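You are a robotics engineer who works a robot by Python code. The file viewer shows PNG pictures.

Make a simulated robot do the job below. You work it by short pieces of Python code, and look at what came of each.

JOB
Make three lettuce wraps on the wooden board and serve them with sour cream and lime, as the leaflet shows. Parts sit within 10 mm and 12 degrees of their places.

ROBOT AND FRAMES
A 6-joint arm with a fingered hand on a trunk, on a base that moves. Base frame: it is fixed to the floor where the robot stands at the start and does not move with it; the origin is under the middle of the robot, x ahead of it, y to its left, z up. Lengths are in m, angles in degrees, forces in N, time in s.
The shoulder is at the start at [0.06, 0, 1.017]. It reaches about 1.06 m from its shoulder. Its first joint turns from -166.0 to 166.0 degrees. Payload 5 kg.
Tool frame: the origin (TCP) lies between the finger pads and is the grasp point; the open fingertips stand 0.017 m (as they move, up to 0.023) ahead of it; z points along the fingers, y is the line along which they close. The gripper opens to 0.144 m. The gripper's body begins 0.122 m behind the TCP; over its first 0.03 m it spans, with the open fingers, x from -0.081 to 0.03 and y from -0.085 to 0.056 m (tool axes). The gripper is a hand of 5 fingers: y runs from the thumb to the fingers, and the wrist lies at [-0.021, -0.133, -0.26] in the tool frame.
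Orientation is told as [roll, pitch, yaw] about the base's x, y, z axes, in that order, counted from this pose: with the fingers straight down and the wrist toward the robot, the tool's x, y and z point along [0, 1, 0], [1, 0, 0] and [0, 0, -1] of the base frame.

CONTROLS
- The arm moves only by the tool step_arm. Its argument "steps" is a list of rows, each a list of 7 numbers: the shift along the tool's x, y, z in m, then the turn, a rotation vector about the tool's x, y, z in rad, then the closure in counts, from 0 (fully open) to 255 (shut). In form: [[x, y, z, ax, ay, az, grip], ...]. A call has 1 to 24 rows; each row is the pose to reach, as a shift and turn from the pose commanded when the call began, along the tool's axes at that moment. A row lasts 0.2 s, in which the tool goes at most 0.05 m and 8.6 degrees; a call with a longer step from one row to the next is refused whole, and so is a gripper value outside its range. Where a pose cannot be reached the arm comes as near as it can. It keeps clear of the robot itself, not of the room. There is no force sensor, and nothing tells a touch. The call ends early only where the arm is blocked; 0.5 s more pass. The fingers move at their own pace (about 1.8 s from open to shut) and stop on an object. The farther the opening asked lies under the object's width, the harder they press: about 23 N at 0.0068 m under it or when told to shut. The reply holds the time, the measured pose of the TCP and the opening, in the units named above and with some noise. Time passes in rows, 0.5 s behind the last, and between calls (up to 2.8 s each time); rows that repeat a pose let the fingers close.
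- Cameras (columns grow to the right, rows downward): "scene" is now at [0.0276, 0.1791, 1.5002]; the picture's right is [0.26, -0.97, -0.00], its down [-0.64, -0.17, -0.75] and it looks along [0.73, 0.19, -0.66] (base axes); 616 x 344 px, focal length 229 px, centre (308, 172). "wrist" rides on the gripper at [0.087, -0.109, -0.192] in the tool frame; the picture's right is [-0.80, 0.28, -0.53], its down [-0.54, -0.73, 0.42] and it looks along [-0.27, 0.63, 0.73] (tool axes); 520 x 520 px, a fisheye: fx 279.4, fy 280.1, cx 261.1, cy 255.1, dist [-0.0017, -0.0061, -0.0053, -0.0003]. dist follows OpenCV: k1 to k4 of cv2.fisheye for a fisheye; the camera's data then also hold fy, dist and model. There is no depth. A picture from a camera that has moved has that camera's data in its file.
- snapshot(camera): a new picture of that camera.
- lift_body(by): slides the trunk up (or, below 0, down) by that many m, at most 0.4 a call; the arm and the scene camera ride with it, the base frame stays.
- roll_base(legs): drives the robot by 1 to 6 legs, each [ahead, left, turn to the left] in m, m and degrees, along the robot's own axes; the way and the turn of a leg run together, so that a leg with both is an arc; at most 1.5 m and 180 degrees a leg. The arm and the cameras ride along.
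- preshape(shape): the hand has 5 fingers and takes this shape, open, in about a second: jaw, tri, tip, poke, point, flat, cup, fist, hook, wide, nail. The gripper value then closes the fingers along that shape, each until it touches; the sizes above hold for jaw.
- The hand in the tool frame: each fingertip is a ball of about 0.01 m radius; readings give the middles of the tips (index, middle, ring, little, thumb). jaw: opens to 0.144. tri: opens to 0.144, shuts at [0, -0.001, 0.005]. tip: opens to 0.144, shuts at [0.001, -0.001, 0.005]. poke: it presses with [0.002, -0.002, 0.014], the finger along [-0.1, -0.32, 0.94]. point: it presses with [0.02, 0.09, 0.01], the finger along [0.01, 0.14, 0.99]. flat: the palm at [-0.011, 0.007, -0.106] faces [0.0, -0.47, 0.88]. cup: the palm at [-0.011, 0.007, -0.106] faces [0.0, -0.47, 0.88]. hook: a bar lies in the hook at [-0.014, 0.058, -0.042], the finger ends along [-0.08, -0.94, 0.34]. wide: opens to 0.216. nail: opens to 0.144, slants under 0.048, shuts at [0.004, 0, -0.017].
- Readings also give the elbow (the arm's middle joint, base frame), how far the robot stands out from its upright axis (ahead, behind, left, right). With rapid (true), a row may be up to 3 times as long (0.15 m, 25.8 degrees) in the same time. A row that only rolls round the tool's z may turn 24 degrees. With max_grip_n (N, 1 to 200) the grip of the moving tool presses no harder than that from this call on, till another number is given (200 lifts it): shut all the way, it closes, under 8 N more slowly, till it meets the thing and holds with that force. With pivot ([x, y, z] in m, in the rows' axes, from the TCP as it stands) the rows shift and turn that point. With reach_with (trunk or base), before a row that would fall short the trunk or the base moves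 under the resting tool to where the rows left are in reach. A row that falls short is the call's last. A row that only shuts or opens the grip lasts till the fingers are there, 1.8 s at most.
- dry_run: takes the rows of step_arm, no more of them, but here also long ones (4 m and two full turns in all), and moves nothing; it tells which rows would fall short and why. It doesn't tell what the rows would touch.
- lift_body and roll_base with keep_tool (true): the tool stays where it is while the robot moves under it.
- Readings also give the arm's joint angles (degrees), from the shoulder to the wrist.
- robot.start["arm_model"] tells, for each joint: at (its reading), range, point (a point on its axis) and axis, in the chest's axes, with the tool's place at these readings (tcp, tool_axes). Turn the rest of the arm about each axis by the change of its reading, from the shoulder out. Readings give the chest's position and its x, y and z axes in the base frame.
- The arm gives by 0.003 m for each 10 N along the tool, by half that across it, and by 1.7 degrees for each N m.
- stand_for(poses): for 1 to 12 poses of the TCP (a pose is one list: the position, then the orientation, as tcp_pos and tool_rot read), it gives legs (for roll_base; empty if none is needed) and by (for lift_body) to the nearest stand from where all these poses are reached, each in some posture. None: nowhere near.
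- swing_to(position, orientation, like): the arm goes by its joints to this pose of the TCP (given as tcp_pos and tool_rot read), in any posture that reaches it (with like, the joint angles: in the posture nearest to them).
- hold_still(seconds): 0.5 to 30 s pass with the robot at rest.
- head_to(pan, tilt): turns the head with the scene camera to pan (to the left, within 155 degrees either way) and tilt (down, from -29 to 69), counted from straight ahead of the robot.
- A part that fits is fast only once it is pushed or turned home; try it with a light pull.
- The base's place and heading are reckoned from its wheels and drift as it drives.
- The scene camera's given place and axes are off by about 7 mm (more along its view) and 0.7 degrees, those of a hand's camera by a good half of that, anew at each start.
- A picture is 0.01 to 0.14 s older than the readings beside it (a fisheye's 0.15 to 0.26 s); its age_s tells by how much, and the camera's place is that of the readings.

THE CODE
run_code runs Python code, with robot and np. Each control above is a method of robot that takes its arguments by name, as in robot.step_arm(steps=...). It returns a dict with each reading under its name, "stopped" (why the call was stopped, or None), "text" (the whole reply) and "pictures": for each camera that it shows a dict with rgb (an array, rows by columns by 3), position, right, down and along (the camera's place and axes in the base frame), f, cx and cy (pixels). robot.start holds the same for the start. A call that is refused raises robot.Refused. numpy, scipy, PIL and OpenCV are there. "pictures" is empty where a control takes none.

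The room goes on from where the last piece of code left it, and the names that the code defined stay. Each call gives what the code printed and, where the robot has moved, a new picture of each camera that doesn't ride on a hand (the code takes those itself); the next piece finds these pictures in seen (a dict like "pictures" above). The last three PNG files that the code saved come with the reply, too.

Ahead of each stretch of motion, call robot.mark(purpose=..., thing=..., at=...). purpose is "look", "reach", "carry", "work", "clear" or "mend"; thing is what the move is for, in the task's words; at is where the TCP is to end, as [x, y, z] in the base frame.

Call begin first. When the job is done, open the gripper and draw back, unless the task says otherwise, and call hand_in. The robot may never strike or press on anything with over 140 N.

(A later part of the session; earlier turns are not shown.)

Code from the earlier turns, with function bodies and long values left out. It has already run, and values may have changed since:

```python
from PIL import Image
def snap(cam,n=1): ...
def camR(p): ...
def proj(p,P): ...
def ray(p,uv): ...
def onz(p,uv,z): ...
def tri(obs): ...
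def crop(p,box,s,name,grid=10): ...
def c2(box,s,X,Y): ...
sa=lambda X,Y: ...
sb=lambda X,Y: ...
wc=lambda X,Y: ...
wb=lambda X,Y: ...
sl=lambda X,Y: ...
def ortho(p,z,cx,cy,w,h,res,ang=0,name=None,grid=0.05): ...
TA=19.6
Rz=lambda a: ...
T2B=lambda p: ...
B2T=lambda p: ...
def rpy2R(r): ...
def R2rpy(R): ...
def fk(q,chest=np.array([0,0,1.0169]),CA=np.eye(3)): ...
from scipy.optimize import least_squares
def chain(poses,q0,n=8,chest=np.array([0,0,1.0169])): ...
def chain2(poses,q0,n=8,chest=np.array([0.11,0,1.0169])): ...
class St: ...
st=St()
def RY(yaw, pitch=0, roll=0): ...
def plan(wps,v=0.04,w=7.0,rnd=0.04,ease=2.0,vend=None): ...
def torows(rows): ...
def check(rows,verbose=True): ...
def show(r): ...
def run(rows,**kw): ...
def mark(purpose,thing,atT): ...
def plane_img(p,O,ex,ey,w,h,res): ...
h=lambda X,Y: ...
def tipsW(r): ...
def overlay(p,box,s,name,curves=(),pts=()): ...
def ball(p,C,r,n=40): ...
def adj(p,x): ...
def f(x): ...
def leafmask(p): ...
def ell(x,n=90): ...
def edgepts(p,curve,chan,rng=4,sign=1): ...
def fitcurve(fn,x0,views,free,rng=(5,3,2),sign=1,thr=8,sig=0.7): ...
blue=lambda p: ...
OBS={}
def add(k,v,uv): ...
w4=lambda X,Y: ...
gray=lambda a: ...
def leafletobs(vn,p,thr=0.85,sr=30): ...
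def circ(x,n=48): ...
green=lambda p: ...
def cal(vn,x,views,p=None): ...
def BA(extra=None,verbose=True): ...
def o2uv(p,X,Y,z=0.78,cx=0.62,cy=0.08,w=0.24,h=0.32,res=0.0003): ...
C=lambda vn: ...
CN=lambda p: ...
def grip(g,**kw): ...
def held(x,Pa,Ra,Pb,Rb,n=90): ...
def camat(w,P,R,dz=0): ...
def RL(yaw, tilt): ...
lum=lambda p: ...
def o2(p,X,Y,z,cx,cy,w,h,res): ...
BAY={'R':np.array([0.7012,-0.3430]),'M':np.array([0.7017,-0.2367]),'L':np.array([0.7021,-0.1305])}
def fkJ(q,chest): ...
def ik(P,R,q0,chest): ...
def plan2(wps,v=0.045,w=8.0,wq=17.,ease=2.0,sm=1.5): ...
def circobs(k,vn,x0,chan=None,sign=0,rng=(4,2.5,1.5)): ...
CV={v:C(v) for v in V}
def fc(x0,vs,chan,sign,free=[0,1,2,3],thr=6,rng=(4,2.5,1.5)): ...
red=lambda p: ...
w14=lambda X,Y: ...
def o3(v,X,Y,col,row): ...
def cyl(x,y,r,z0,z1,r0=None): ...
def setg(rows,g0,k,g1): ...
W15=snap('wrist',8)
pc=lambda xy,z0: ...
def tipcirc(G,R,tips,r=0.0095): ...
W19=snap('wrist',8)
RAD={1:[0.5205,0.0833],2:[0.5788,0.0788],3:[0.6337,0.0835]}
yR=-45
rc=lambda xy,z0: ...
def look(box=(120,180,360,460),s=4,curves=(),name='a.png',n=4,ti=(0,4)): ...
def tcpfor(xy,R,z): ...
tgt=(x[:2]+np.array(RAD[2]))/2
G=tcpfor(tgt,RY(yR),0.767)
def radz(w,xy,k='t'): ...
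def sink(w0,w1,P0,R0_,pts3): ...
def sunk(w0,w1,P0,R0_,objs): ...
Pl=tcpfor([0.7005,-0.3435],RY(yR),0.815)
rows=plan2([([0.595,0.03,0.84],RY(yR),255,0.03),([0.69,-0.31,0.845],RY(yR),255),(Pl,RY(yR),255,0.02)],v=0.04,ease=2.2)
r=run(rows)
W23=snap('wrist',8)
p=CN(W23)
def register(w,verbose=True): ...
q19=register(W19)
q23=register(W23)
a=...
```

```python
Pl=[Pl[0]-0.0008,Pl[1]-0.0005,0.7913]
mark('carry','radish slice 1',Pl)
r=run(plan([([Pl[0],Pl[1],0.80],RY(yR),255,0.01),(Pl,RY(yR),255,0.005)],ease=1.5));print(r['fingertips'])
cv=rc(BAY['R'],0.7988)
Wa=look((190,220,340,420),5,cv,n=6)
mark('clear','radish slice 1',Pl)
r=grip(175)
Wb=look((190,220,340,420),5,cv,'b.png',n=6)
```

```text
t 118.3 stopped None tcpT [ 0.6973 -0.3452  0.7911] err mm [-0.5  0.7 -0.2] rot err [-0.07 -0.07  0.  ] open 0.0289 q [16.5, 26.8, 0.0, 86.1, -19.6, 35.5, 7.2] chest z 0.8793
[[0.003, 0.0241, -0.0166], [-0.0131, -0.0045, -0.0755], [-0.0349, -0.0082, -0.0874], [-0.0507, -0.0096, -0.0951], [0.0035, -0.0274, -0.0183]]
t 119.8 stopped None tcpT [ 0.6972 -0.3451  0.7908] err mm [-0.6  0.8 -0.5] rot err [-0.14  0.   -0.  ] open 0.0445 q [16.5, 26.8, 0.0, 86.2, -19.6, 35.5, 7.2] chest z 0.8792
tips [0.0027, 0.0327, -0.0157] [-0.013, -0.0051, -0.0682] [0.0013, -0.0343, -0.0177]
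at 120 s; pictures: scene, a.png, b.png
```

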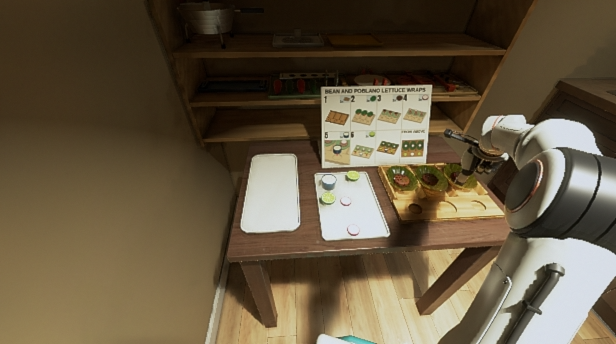

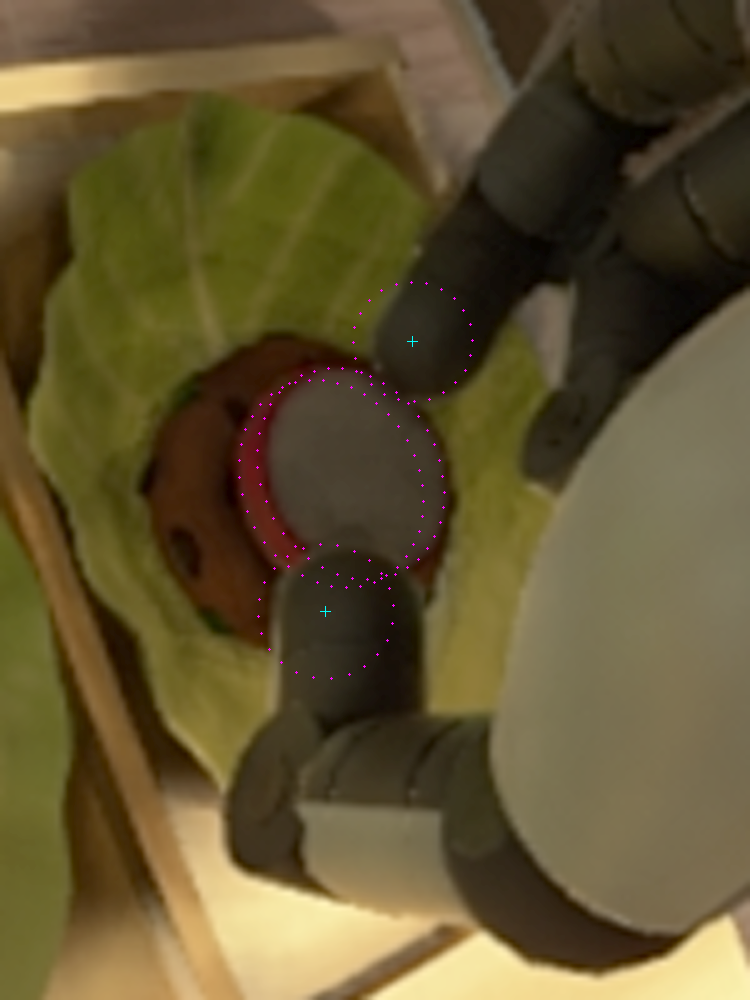

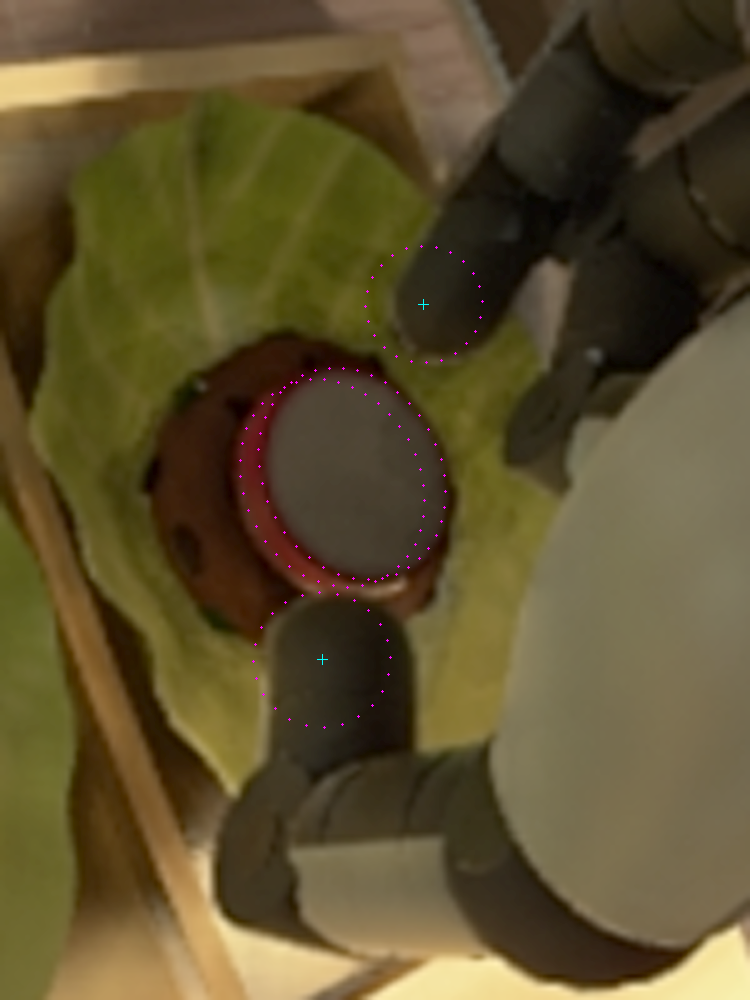

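```python
yR=-30;RAD[3]=[0.6328,0.0842]
HR=tcpfor(RAD[3],RY(yR),0.788)
rows=plan2([([Pl[0],Pl[1],0.815],RY(-45),175,0.015),([0.69,-0.29,0.845],RY(-43),175,0.035),([0.636,0.055,0.84],RY(yR),175),([HR[0],HR[1],0.81],RY(yR),175,0.025),(HR,RY(yR),175,0.018)],v=0.045,ease=2);check(rows)
mark('reach','radish slice 2',HR[:2]+[0.761]);r=run(rows);print(r['fingertips'])
Wa=look((150,200,340,420),5,rc(RAD[3],0.770),n=6)
CV['t']=camat(Wa,st.P,st.R)
x,m,n=fc([*RAD[3],0.776,0.0168],['t'],green,-1,[0,1,3],thr=3,rng=(4,2,1.5));print(x,m,n)
print(fc([*RAD[1],0.776,0.0168],['t'],green,-1,[0,1,3],thr=3,rng=(4,2,1.5)))
```

```text
17 rows; max err 0.0000 max dq [5. 4. 0. 5. 3. 2. 5.] min|q6| 36 end [-27.  -2.   0. 124. -51.  39.  57.]
t 123.7 stopped None tcpT [0.6319 0.0813 0.7869] err mm [ 0.4 -0.5 -1.1] rot err [-0.19 -0.12 -0.  ] open 0.0446 q [-26.8, -1.8, 0.0, 123.9, -51.3, 39.3, 57.0] chest z 0.8765
[[0.0027, 0.0327, -0.0157], [-0.013, -0.0062, -0.0672], [-0.0356, -0.0101, -0.0787], [-0.0523, -0.0119, -0.0886], [0.0013, -0.0343, -0.0177]]
[0.6312 0.0842 0.776  0.0166] 0.2 48
(array([0.5178, 0.0837, 0.776 , 0.017 ]), np.float64(0.1), 48)
at 124 s; pictures: scene, a.png
```

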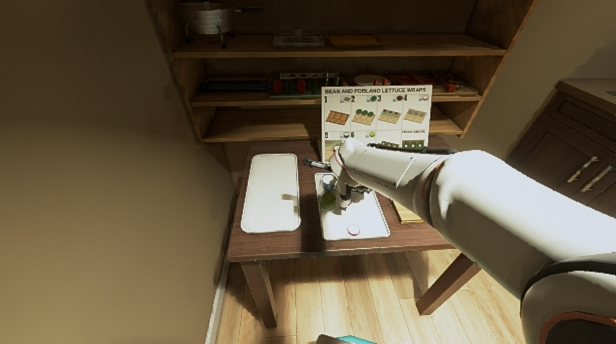

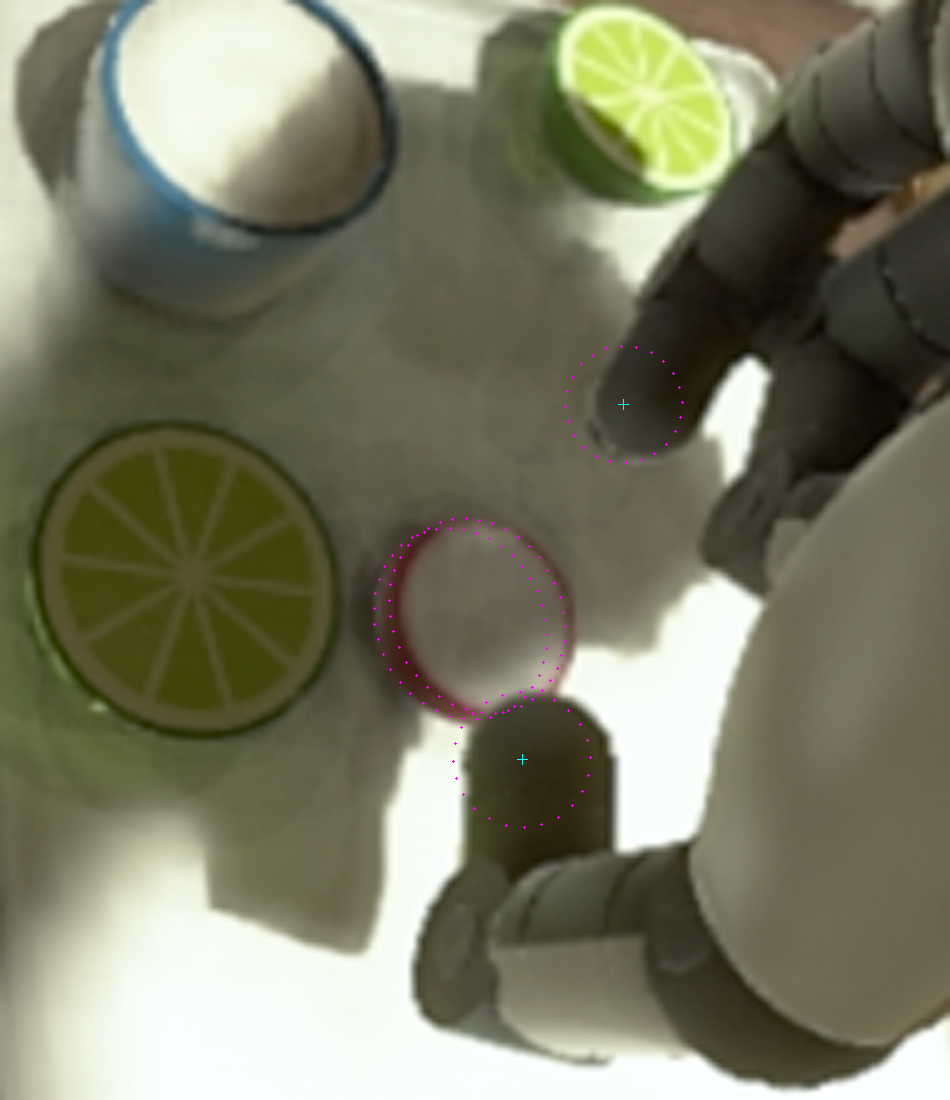

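```python
tgt=np.array([0.6319,0.0840]);G=tcpfor(tgt,RY(yR),0.7605)
rows=plan([([G[0],G[1],0.768],RY(yR),175,0.012),(G,RY(yR),175,0.004)],ease=1.5)
r=run(rows+[(T2B(G),RY(yR),175),(T2B(G),RY(yR),255)],max_grip_n=5);print(r['fingertips'])
Wa=look((190,220,340,420),5,rc(tgt,0.770),n=4)
if 0.027<r['opening']<0.035:
    mark('carry','radish slice 2',[0.70,-0.238,0.791])
    r=run(plan([([G[0],G[1],0.795],RY(yR),255,0.008)],ease=1.5));print(r['fingertips'])
    Wc=look((190,220,340,420),5,rc(tgt,0.770+0.034),'b.png',n=4)
```

```text
t 127.2 stopped None tcpT [0.6307 0.0807 0.7593] err mm [ 0.2 -1.  -1.2] rot err [-0.19 -0.12 -0.1 ] open 0.0297 q [-26.8, 0.3, 0.0, 126.0, -54.8, 35.7, 63.4] chest z 0.8765
[[0.0027, 0.0249, -0.0155], [-0.012, -0.0037, -0.0806], [-0.0359, -0.0076, -0.0913], [-0.0516, -0.0076, -0.0984], [0.0034, -0.0277, -0.0178]]
t 128.7 stopped None tcpT [0.6307 0.081  0.7935] err mm [ 0.2 -0.6 -1.5] rot err [-0.19 -0.12 -0.1 ] open 0.0297 q [-26.7, -2.5, 0.0, 123.7, -50.6, 40.0, 55.7] chest z 0.8764
[[0.0027, 0.0249, -0.0155], [-0.012, -0.0037, -0.0806], [-0.0358, -0.0076, -0.0895], [-0.0516, -0.0076, -0.0984], [0.0034, -0.0277, -0.0178]]
at 129 s; pictures: scene, a.png, b.png
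```

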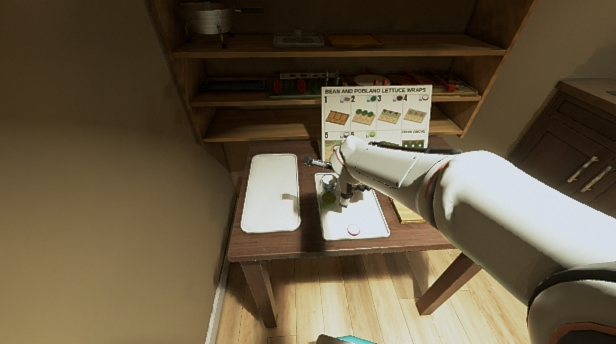

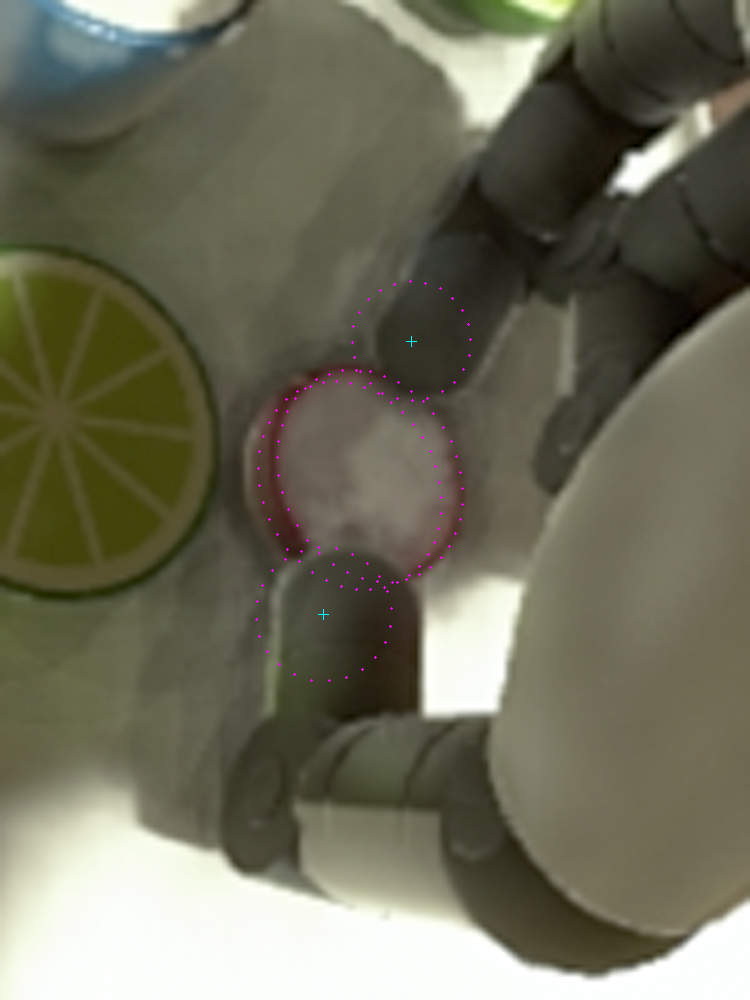

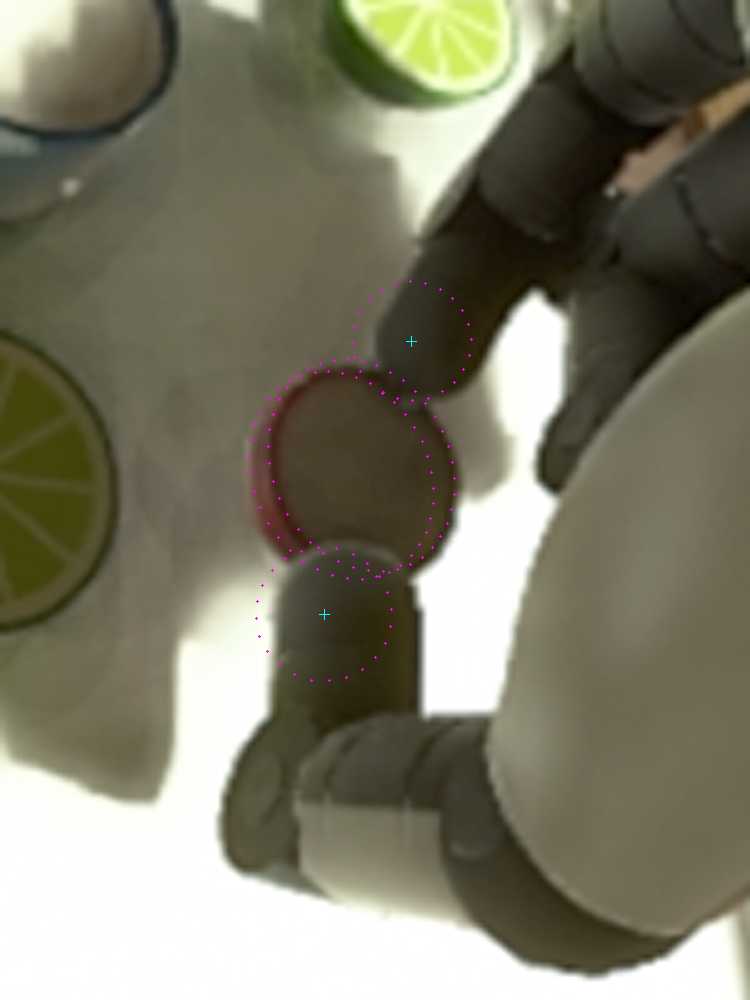

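```python
Pl=tcpfor([0.7008,-0.2366],RY(yR),0.7915)
rows=plan2([([0.64,0.04,0.835],RY(yR),255,0.03),([0.693,-0.21,0.84],RY(yR),255),([Pl[0],Pl[1],0.806],RY(yR),255,0.02),(Pl,RY(yR),255,0.006)],v=0.04,ease=2.2);check(rows)
mark('carry','radish slice 2',Pl);r=run(rows);print(r['fingertips'])
cv=rc([0.702,-0.2364],0.7988)+cyl(0.702,-0.2364,0.0265,0.783,0.796)
Wa=look((190,220,340,420),5,cv,n=6)
```

```text
16 rows; max err 0.0002 max dq [5. 3. 0. 4. 5. 2. 7.] min|q6| 31 end [11. 19.  0. 98. -7. 31. -9.]
t 132.8 stopped None tcpT [ 0.6981 -0.2396  0.79  ] err mm [-1.4 -0.7 -1.5] rot err [-0.19 -0.12 -0.1 ] open 0.0297 q [11.0, 18.5, 0.0, 98.2, -7.0, 30.2, -8.7] chest z 0.8775
[[0.0027, 0.0249, -0.0155], [-0.012, -0.0037, -0.0806], [-0.0358, -0.0076, -0.0895], [-0.0516, -0.0076, -0.0984], [0.0034, -0.0277, -0.0178]]
at 133 s; pictures: scene, a.png
```

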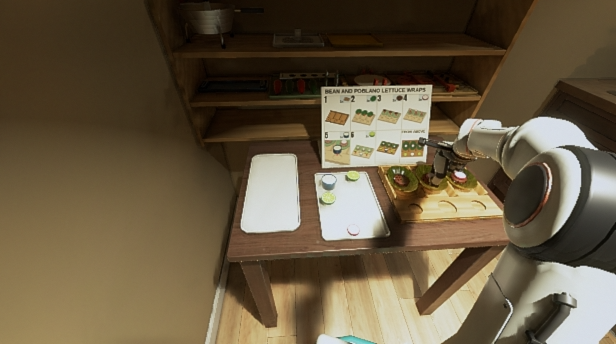

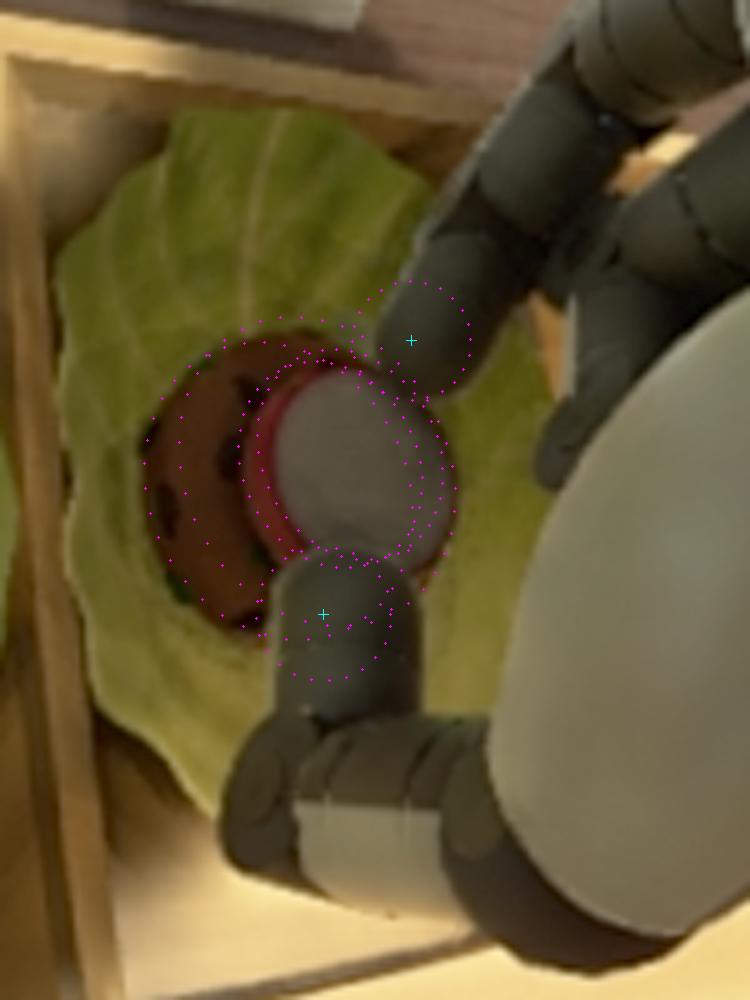

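```python
mark('clear','radish slice 2',[Pl[0],Pl[1],0.815])
r=grip(175)
Wb=look((190,220,340,420),5,cv,'b.png',n=4)
yR=-80;RAD[1]=[0.519,0.0838]
HR=tcpfor(RAD[1],RY(yR),0.788)
rows=plan2([([Pl[0],Pl[1],0.815],RY(-30),175,0.015),([0.68,-0.19,0.845],RY(-36),175,0.035),([0.535,0.06,0.84],RY(yR+3),175),([HR[0],HR[1],0.81],RY(yR),175,0.025),(HR,RY(yR),175,0.018)],v=0.045,ease=2);check(rows)
mark('reach','radish slice 3',HR[:2]+[0.761]);r=run(rows);print(r['fingertips'])
Wa=look((150,200,340,420),5,rc(RAD[1],0.770),n=6)
CV['t']=camat(Wa,st.P,st.R)
x,m,n=fc([*RAD[1],0.776,0.0168],['t'],green,-1,[0,1,3],thr=3,rng=(4,2,1.5));print(x,m,n)
```

```text
t 134.5 stopped None tcpT [ 0.6982 -0.2397  0.79  ] err mm [-1.3 -0.7 -1.5] rot err [-0.19 -0.12 -0.1 ] open 0.0429 q [11.0, 18.6, 0.0, 98.2, -7.0, 30.2, -8.7] chest z 0.8775
tips [0.0022, 0.0317, -0.0156] [-0.0116, -0.0046, -0.0667] [0.0018, -0.0346, -0.018]
15 rows; max err 0.0002 max dq [ 7.  5.  0.  5. 11. 10. 16.] min|q6| 30 end [-39.  -4.   0. 126. -63.  83.  94.]
t 138.6 stopped None tcpT [0.5173 0.0828 0.7855] err mm [ 1.  -0.6 -2.5] rot err [-0.13  0.18 -0.3 ] open 0.0426 q [-39.3, -3.6, 0.0, 126.0, -63.0, 83.2, 93.9] chest z 0.8785
[[0.0022, 0.0317, -0.0156], [-0.0116, -0.0046, -0.0667], [-0.0354, -0.0103, -0.0782], [-0.052, -0.0126, -0.0874], [0.0018, -0.0346, -0.018]]
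[0.5185 0.0857 0.776  0.0168] 0.2 47
at 139 s; pictures: scene, b.png, a.png
```

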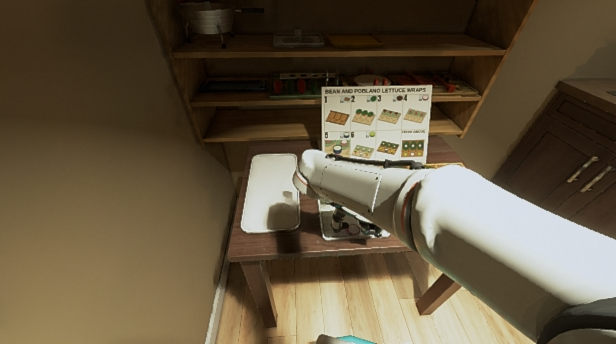

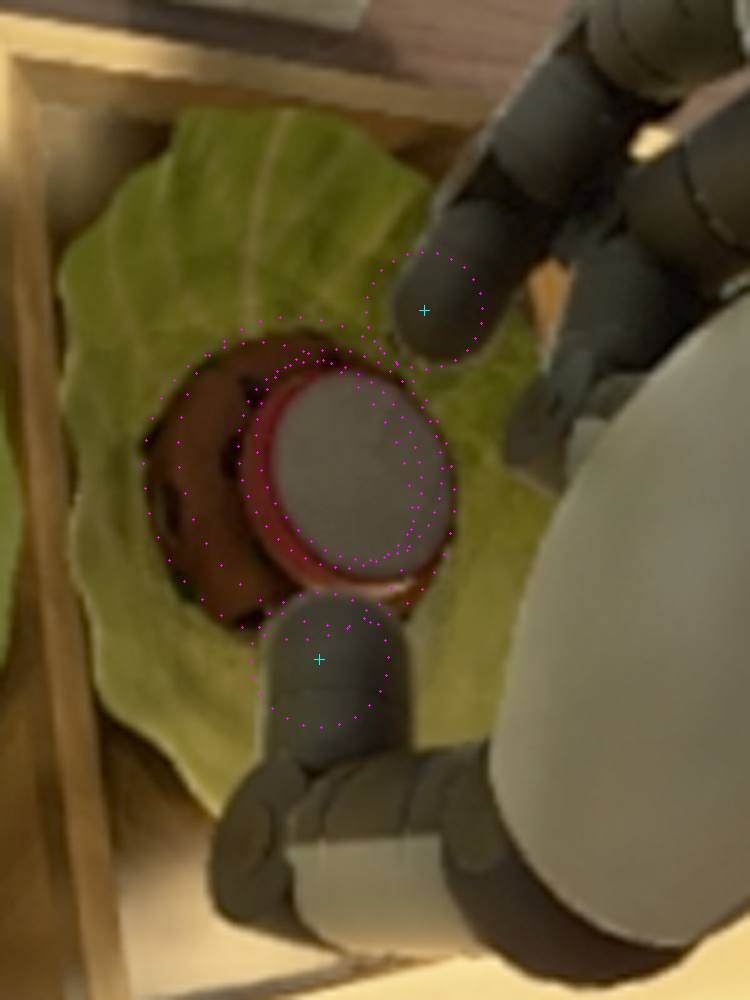

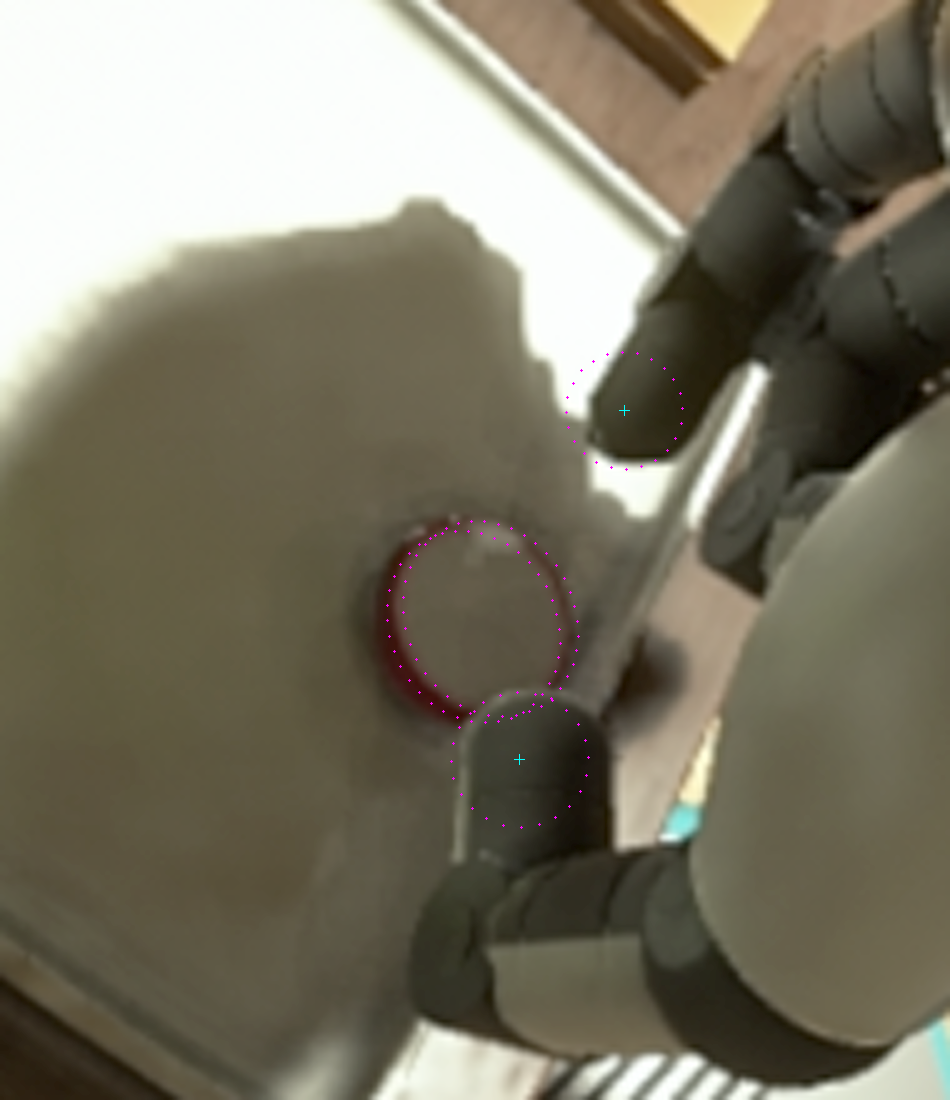

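```python
tgt=np.array([0.5188,0.0846]);G=tcpfor(tgt,RY(yR),0.7607)
rows=plan([([G[0],G[1],0.768],RY(yR),175,0.012),(G,RY(yR),175,0.004)],ease=1.5)
r=run(rows+[(T2B(G),RY(yR),175),(T2B(G),RY(yR),255)],max_grip_n=5);print(r['fingertips'])
Wa=look((190,220,340,420),5,rc(tgt,0.770),n=4)
if 0.027<r['opening']<0.035:
    mark('carry','radish slice 3',[0.70,-0.131,0.791])
    r=run(plan([([G[0],G[1],0.795],RY(yR),255,0.008)],ease=1.5));print(r['fingertips'])
    Wc=look((190,220,340,420),5,rc(tgt,0.770+0.034),'b.png',n=4)
```

```text
t 141.2 stopped None tcpT [0.517  0.0829 0.759 ] err mm [ 0.8 -1.2 -1.7] rot err [-0.13  0.18 -0.3 ] open 0.0304 q [-39.5, -1.4, 0.0, 127.8, -62.6, 79.4, 98.2] chest z 0.8786
[[0.0037, 0.0238, -0.0161], [-0.0118, -0.0058, -0.0738], [-0.035, -0.0099, -0.0842], [-0.051, -0.0102, -0.0925], [0.0033, -0.0273, -0.0175]]
t 142.8 stopped None tcpT [0.5176 0.0836 0.7931] err mm [ 1.5 -0.5 -1.9] rot err [-0.13  0.18 -0.3 ] open 0.0287 q [-39.5, -4.2, 0.0, 125.5, -63.2, 84.4, 92.8] chest z 0.8785
[[0.0032, 0.0238, -0.0158], [-0.0117, -0.0038, -0.0792], [-0.0364, -0.008, -0.0894], [-0.0517, -0.0086, -0.098], [0.0033, -0.0273, -0.0175]]
at 143 s; pictures: scene, a.png, b.png
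```

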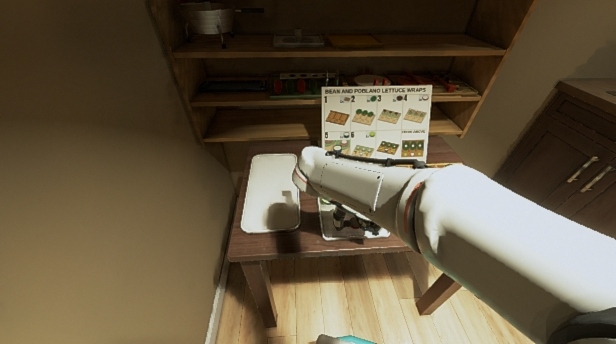

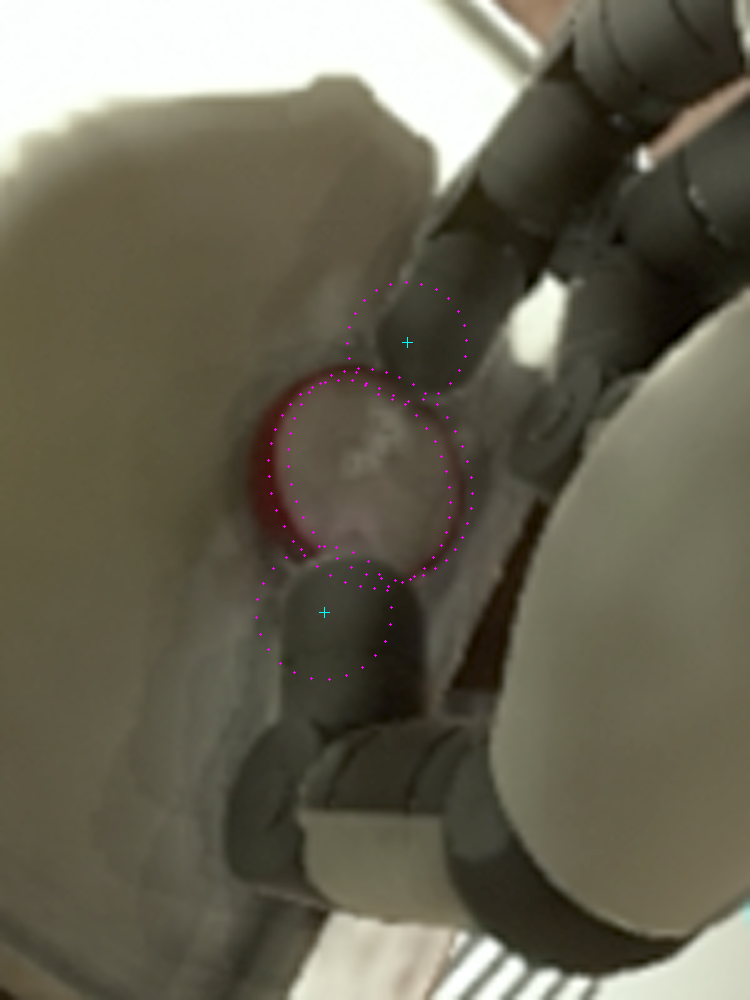

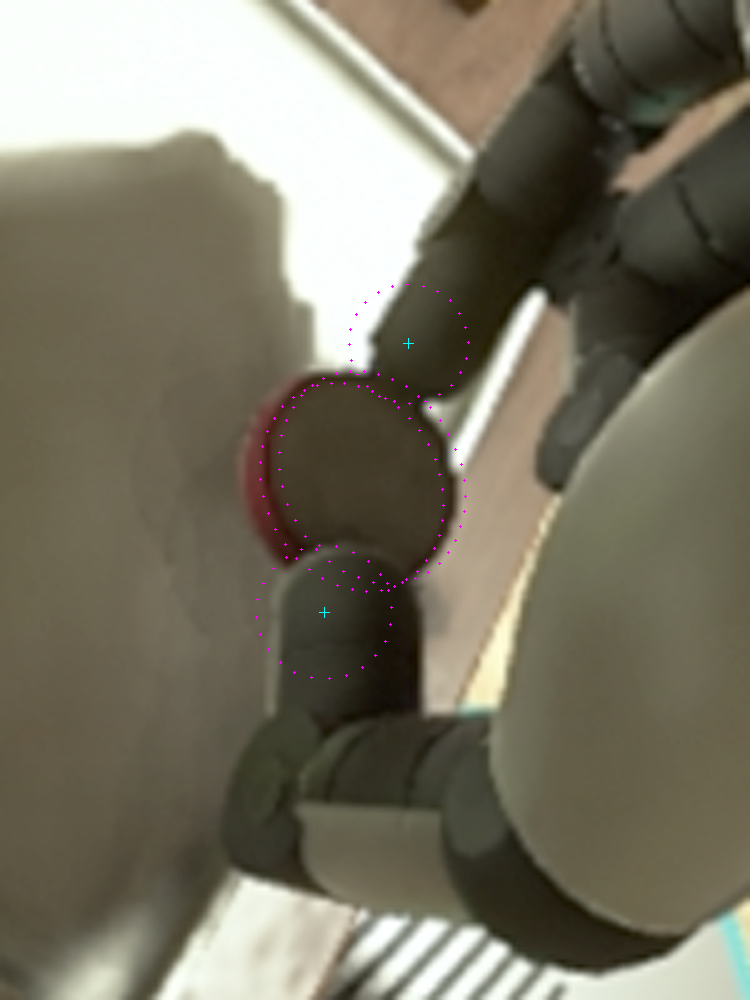

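```python
yP=-55
Pl=tcpfor([0.7022,-0.1302],RY(yP),0.7917)
rows=plan2([([0.54,0.055,0.835],RY(yR+3),255,0.03),([0.685,-0.112,0.84],RY(yP),255),([Pl[0],Pl[1],0.806],RY(yP),255,0.02),(Pl,RY(yP),255,0.006)],v=0.04,ease=2.2);check(rows)
mark('carry','radish slice 3',Pl);r=run(rows);print(r['fingertips'])
cv=rc([0.7035,-0.1304],0.7988)+cyl(0.7035,-0.1304,0.0265,0.783,0.796)
Wa=look((190,220,340,420),5,cv,n=6)
```

```text
15 rows; max err 0.0001 max dq [5. 3. 0. 4. 3. 6. 6.] min|q6| 46 end [ -6.  15.   0. 104. -51.  46.  56.]
t 146.1 stopped None tcpT [ 0.7004 -0.1341  0.791 ] err mm [ 0.4 -2.4 -0.7] rot err [-0.02 -0.14 -0.2 ] open 0.0287 q [-6.4, 14.5, 0.0, 103.6, -51.4, 46.0, 56.2] chest z 0.8769
[[0.0032, 0.0238, -0.0158], [-0.0117, -0.0038, -0.0792], [-0.0356, -0.0065, -0.0901], [-0.0517, -0.0086, -0.098], [0.0033, -0.0273, -0.0175]]
at 146 s; pictures: scene, a.png
```

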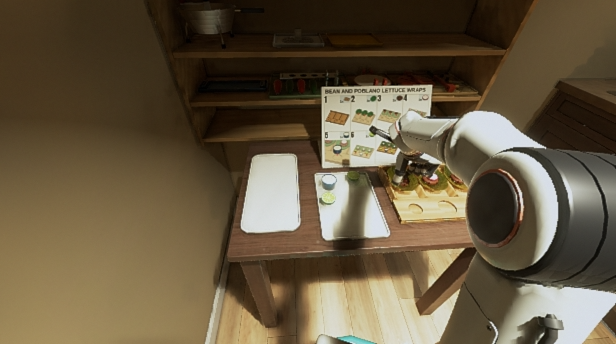

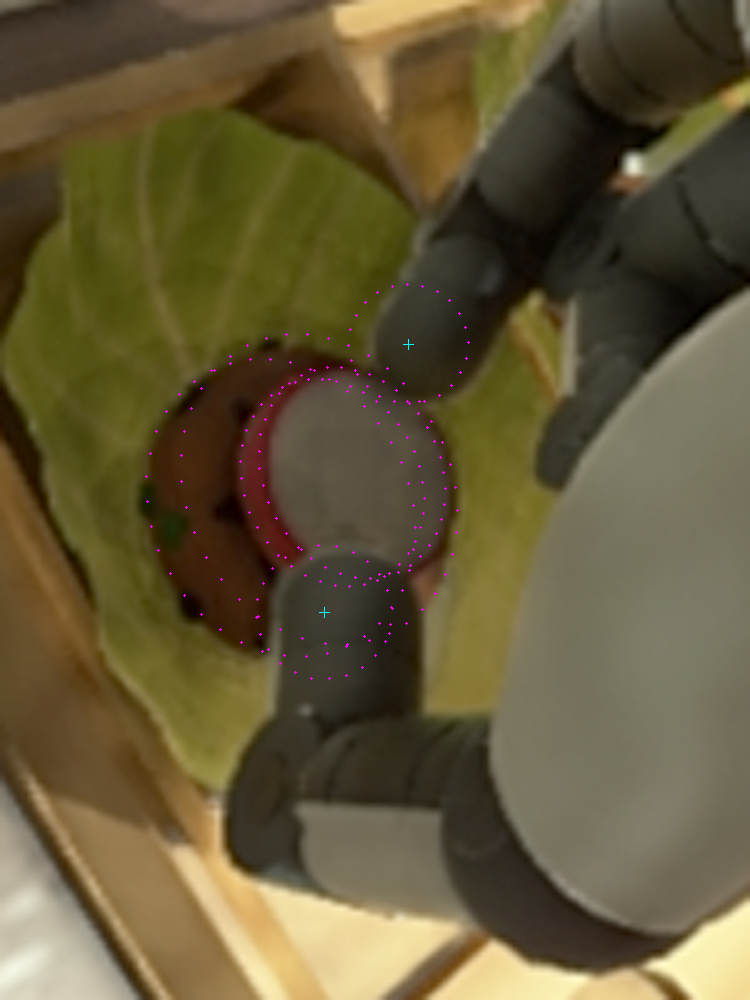

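```python
mark('clear','radish slice 3',[0.70,-0.09,0.865])
r=grip(175)
rows=plan2([([Pl[0],Pl[1],0.82],RY(yP),175,0.015),([0.70,-0.09,0.865],RY(-50),175,0.03)],ease=1.8);check(rows)
r=run(rows)
W24=snap('wrist',8);S24=snap('scene',6)
mark('reach','sour cream cup',[0.714,0.131,0.794])
r=robot.preshape(shape='tri');st.last=r;st.g=0;print(r['fingertips'],r['opening'])
q15=register(W15)
st.gamma=1
overlay(q15,(230,410,420,520),7,'a.png',[circ([*st.X[k][:2],z,rr]) for k,rr in (('hL',.0222),('hC',.0285),('hR',.0222)) for z in (0.7828,0.775)])
q24=register(W24)
a=ortho(q24,0.805,0.68,-0.2,0.36,0.26,0.0004,TA,None,0.02)
Image.fromarray((255*(a/255.)**0.8).astype(np.uint8)).save('b.png')
```

```text
t 148.2 stopped None tcpT [ 0.7005 -0.1339  0.7905] err mm [ 0.5 -2.2 -1.2] rot err [-0.11 -0.2  -0.2 ] open 0.0433 q [-6.5, 14.5, 0.0, 103.6, -51.5, 45.9, 56.3] chest z 0.8768
tips [0.0015, 0.0329, -0.0161] [-0.0128, -0.0067, -0.0665] [0.0028, -0.0336, -0.0178]
6 rows; max err 0.0000 max dq [1. 2. 0. 1. 1. 2. 3.] min|q6| 46 end [-10.   9.   0. 100. -47.  54.  44.]
t 149.9 stopped None tcpT [ 0.7001 -0.0906  0.8639] err mm [ 0.1 -0.6 -1.1] rot err [-0.22 -0.05 -0.1 ] open 0.0433 q [-9.9, 8.5, 0.0, 100.5, -47.0, 53.7, 44.1] chest z 0.8768
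[[0.0113, 0.08, 0.005], [-0.0116, 0.0751, 0.0058], [-0.0354, -0.0101, -0.0794], [-0.052, -0.011, -0.0884], [0.0013, -0.0795, 0.0037]] 0.1332
['L1', 'L4', 'L8', 'L11', 'L13', 'L14', 'L0', 'hL', 'hC', 'hR'] [-0.2  1.1 -1.2] [ 0.06 -0.03 -0.01] res 0.07
numpy/_core/fromnumeric.py:3860: RuntimeWarning: Mean of empty slice.
  return _methods._mean(a, axis=axis, dtype=dtype,
numpy/_core/_methods.py:144: RuntimeWarning: invalid value encountered in scalar divide
  ret = ret.dtype.type(ret / rcount)
['L1', 'L2', 'L3', 'L5', 'L7', 'L9', 'L10', 'L11', 'L12', 'L13', 'L14'] [ 0.2  0.3 -0.8] [-0.39  0.04  0.13] res 0.13
at 151 s; pictures: scene, a.png, b.png
```

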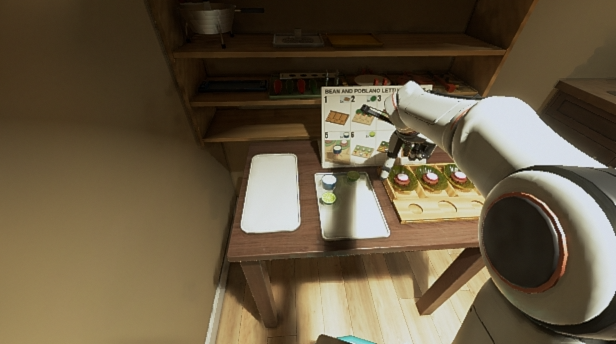

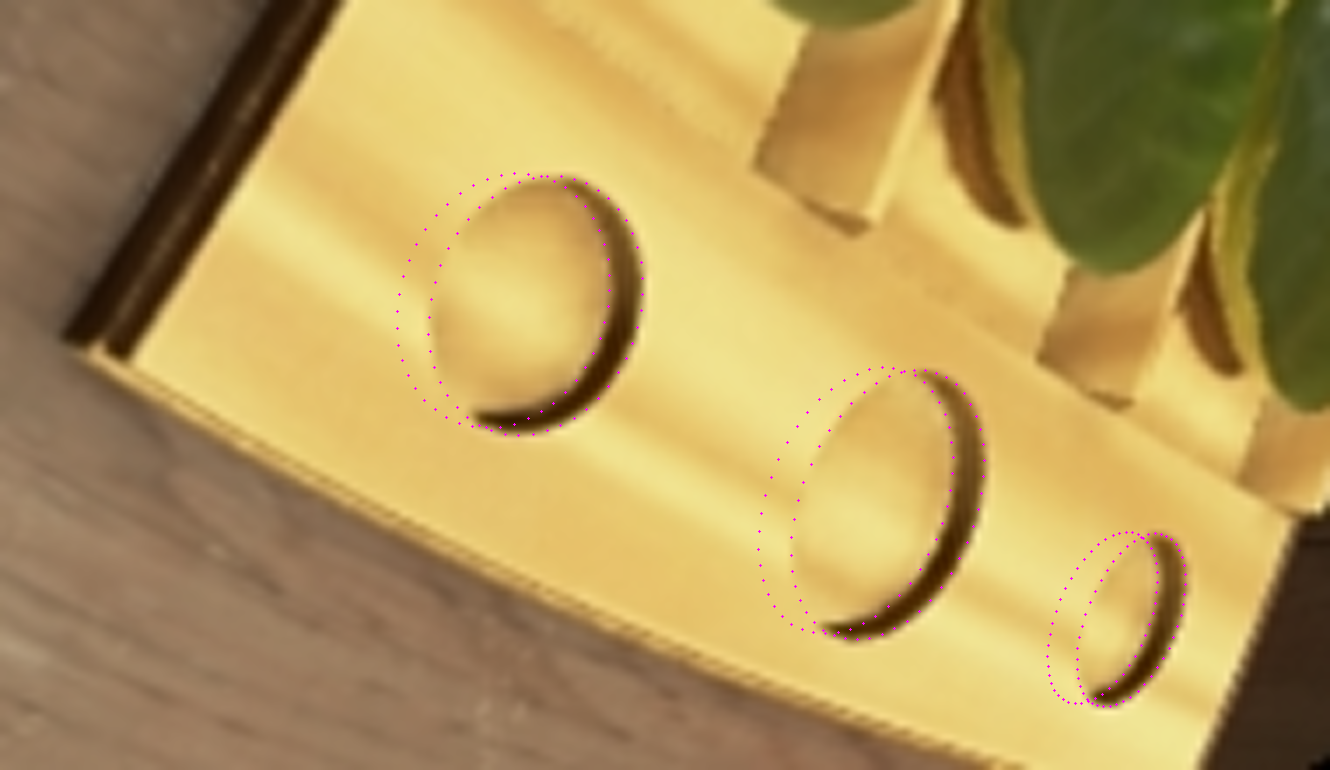

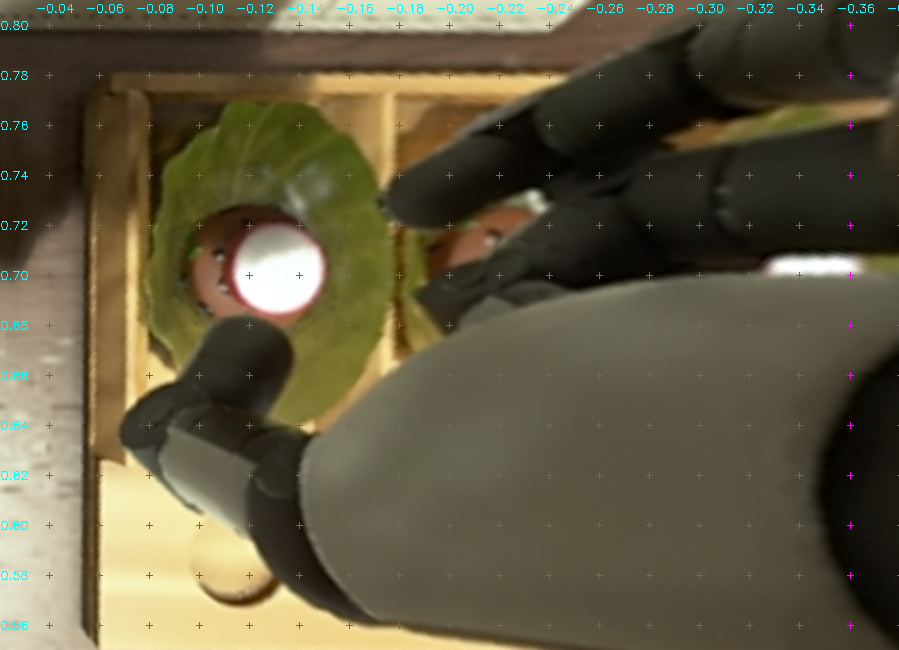

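```python
CUP=[0.7138,0.131];yC=-45;HC=[*CUP,0.83]
rows=plan2([([0.712,0.09,0.865],RY(yC),144,0.035),(HC,RY(yC),144,0.018)],ease=2.2);rows=setg(rows,144,0,144);check(rows)
mark('reach','sour cream cup',[*CUP,0.794]);r=run(rows);print(r['fingertips'])
Wa=look((150,200,340,420),5,cyl(*CUP,0.026,0.770,0.803,0.0235),n=6,ti=(0,1,4))
CV['t']=camat(Wa,st.P,st.R)
print(fc([*CUP,0.8015,0.0228],['t'],red,-1,[0,1,3],thr=3,rng=(4,2,1.5)))
print(fc([0.6357,0.143,0.7925,0.0225],['t'],red,-1,[0,1,3],thr=3,rng=(4,2,1.5)))
```

```text
11 rows; max err 0.0001 max dq [4. 1. 0. 1. 2. 2. 2.] min|q6| 54 end [-34.  13.   0. 100. -57.  63.  63.]
t 153.5 stopped None tcpT [0.7136 0.1309 0.829 ] err mm [-0.2 -0.1 -1. ] rot err [-0.28  0.14 -0.2 ] open 0.0625 q [-34.4, 12.8, 0.0, 100.2, -57.4, 63.3, 63.3] chest z 0.8766
[[0.0113, 0.0419, 0.0058], [-0.013, 0.0409, 0.0053], [-0.0354, -0.0101, -0.0794], [-0.052, -0.011, -0.0884], [-0.0001, -0.0425, 0.005]]
(array([0.7121, 0.1328, 0.8015, 0.0241]), np.float64(0.31), 48)
(array([0.6332, 0.1452, 0.7925, 0.0225]), np.float64(0.2), 47)
at 153 s; pictures: scene, a.png
```

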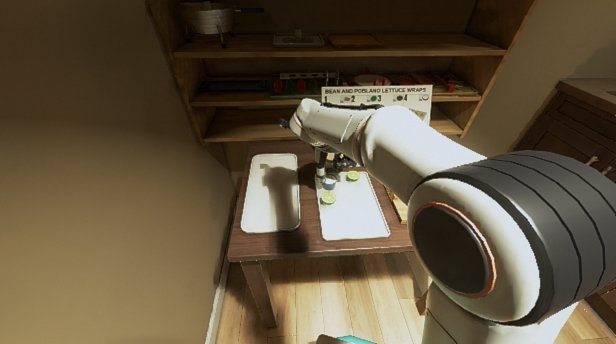

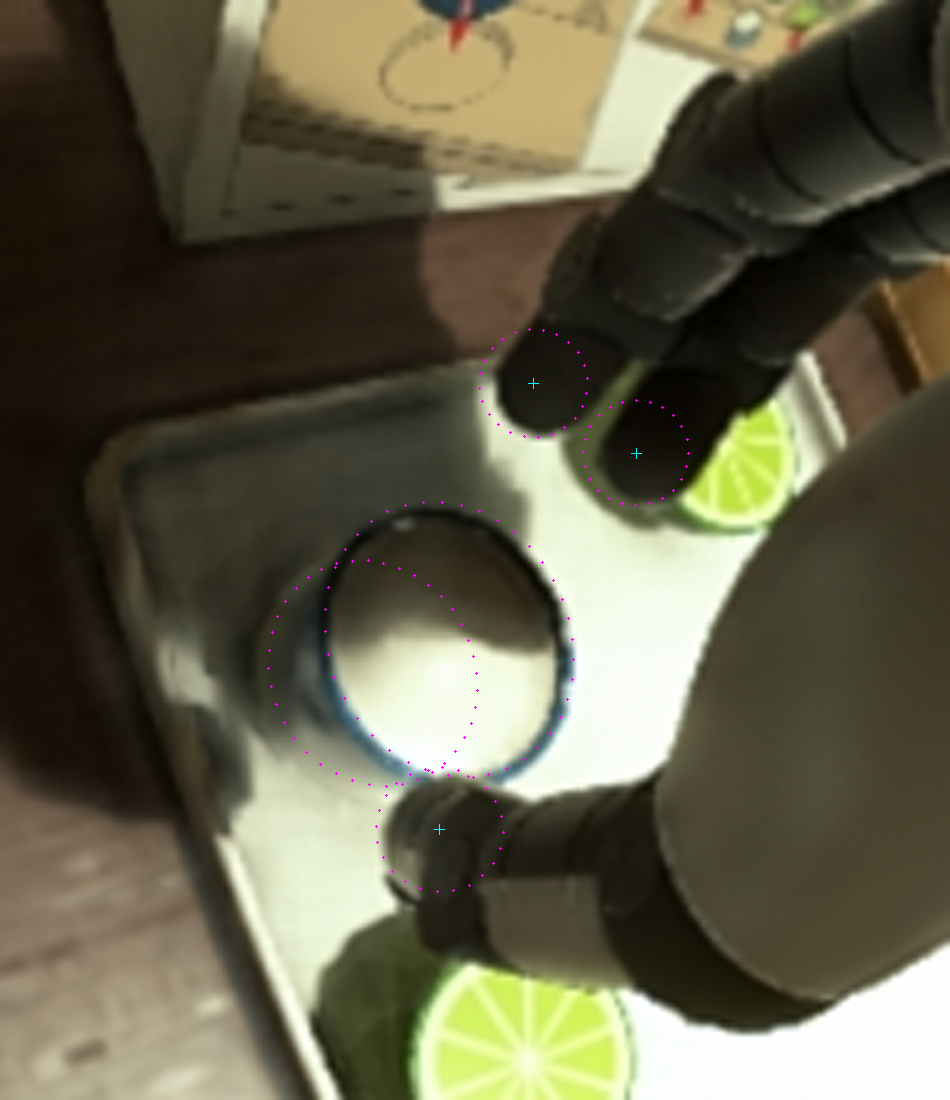

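```python
G=[0.7124,0.1325,0.7945]
r=run(plan([(G,RY(yC),144,0.011)],ease=1.5))
r=grip(255,max_grip_n=6)
Wb=look((170,220,340,430),5,cyl(*CUP,0.026,0.770,0.803,0.0235),ti=(0,1,4))
```

```text
t 154.8 stopped None tcpT [0.7131 0.1305 0.7941] err mm [ 0.7 -2.  -0.4] rot err [-0.14  0.14 -0.2 ] open 0.0625 q [-34.5, 14.7, 0.0, 103.0, -58.4, 59.0, 68.6] chest z 0.8765
t 156.3 stopped None tcpT [0.713  0.1306 0.794 ] err mm [ 0.6 -1.9 -0.5] rot err [-0.28  0.14 -0.2 ] open 0.0466 q [-34.5, 14.7, 0.0, 103.0, -58.5, 59.0, 68.6] chest z 0.8765
tips [0.0134, 0.0324, 0.0054] [-0.0123, 0.0322, 0.0051] [0.0002, -0.0357, 0.0041]
at 156 s; pictures: scene, a.png
```

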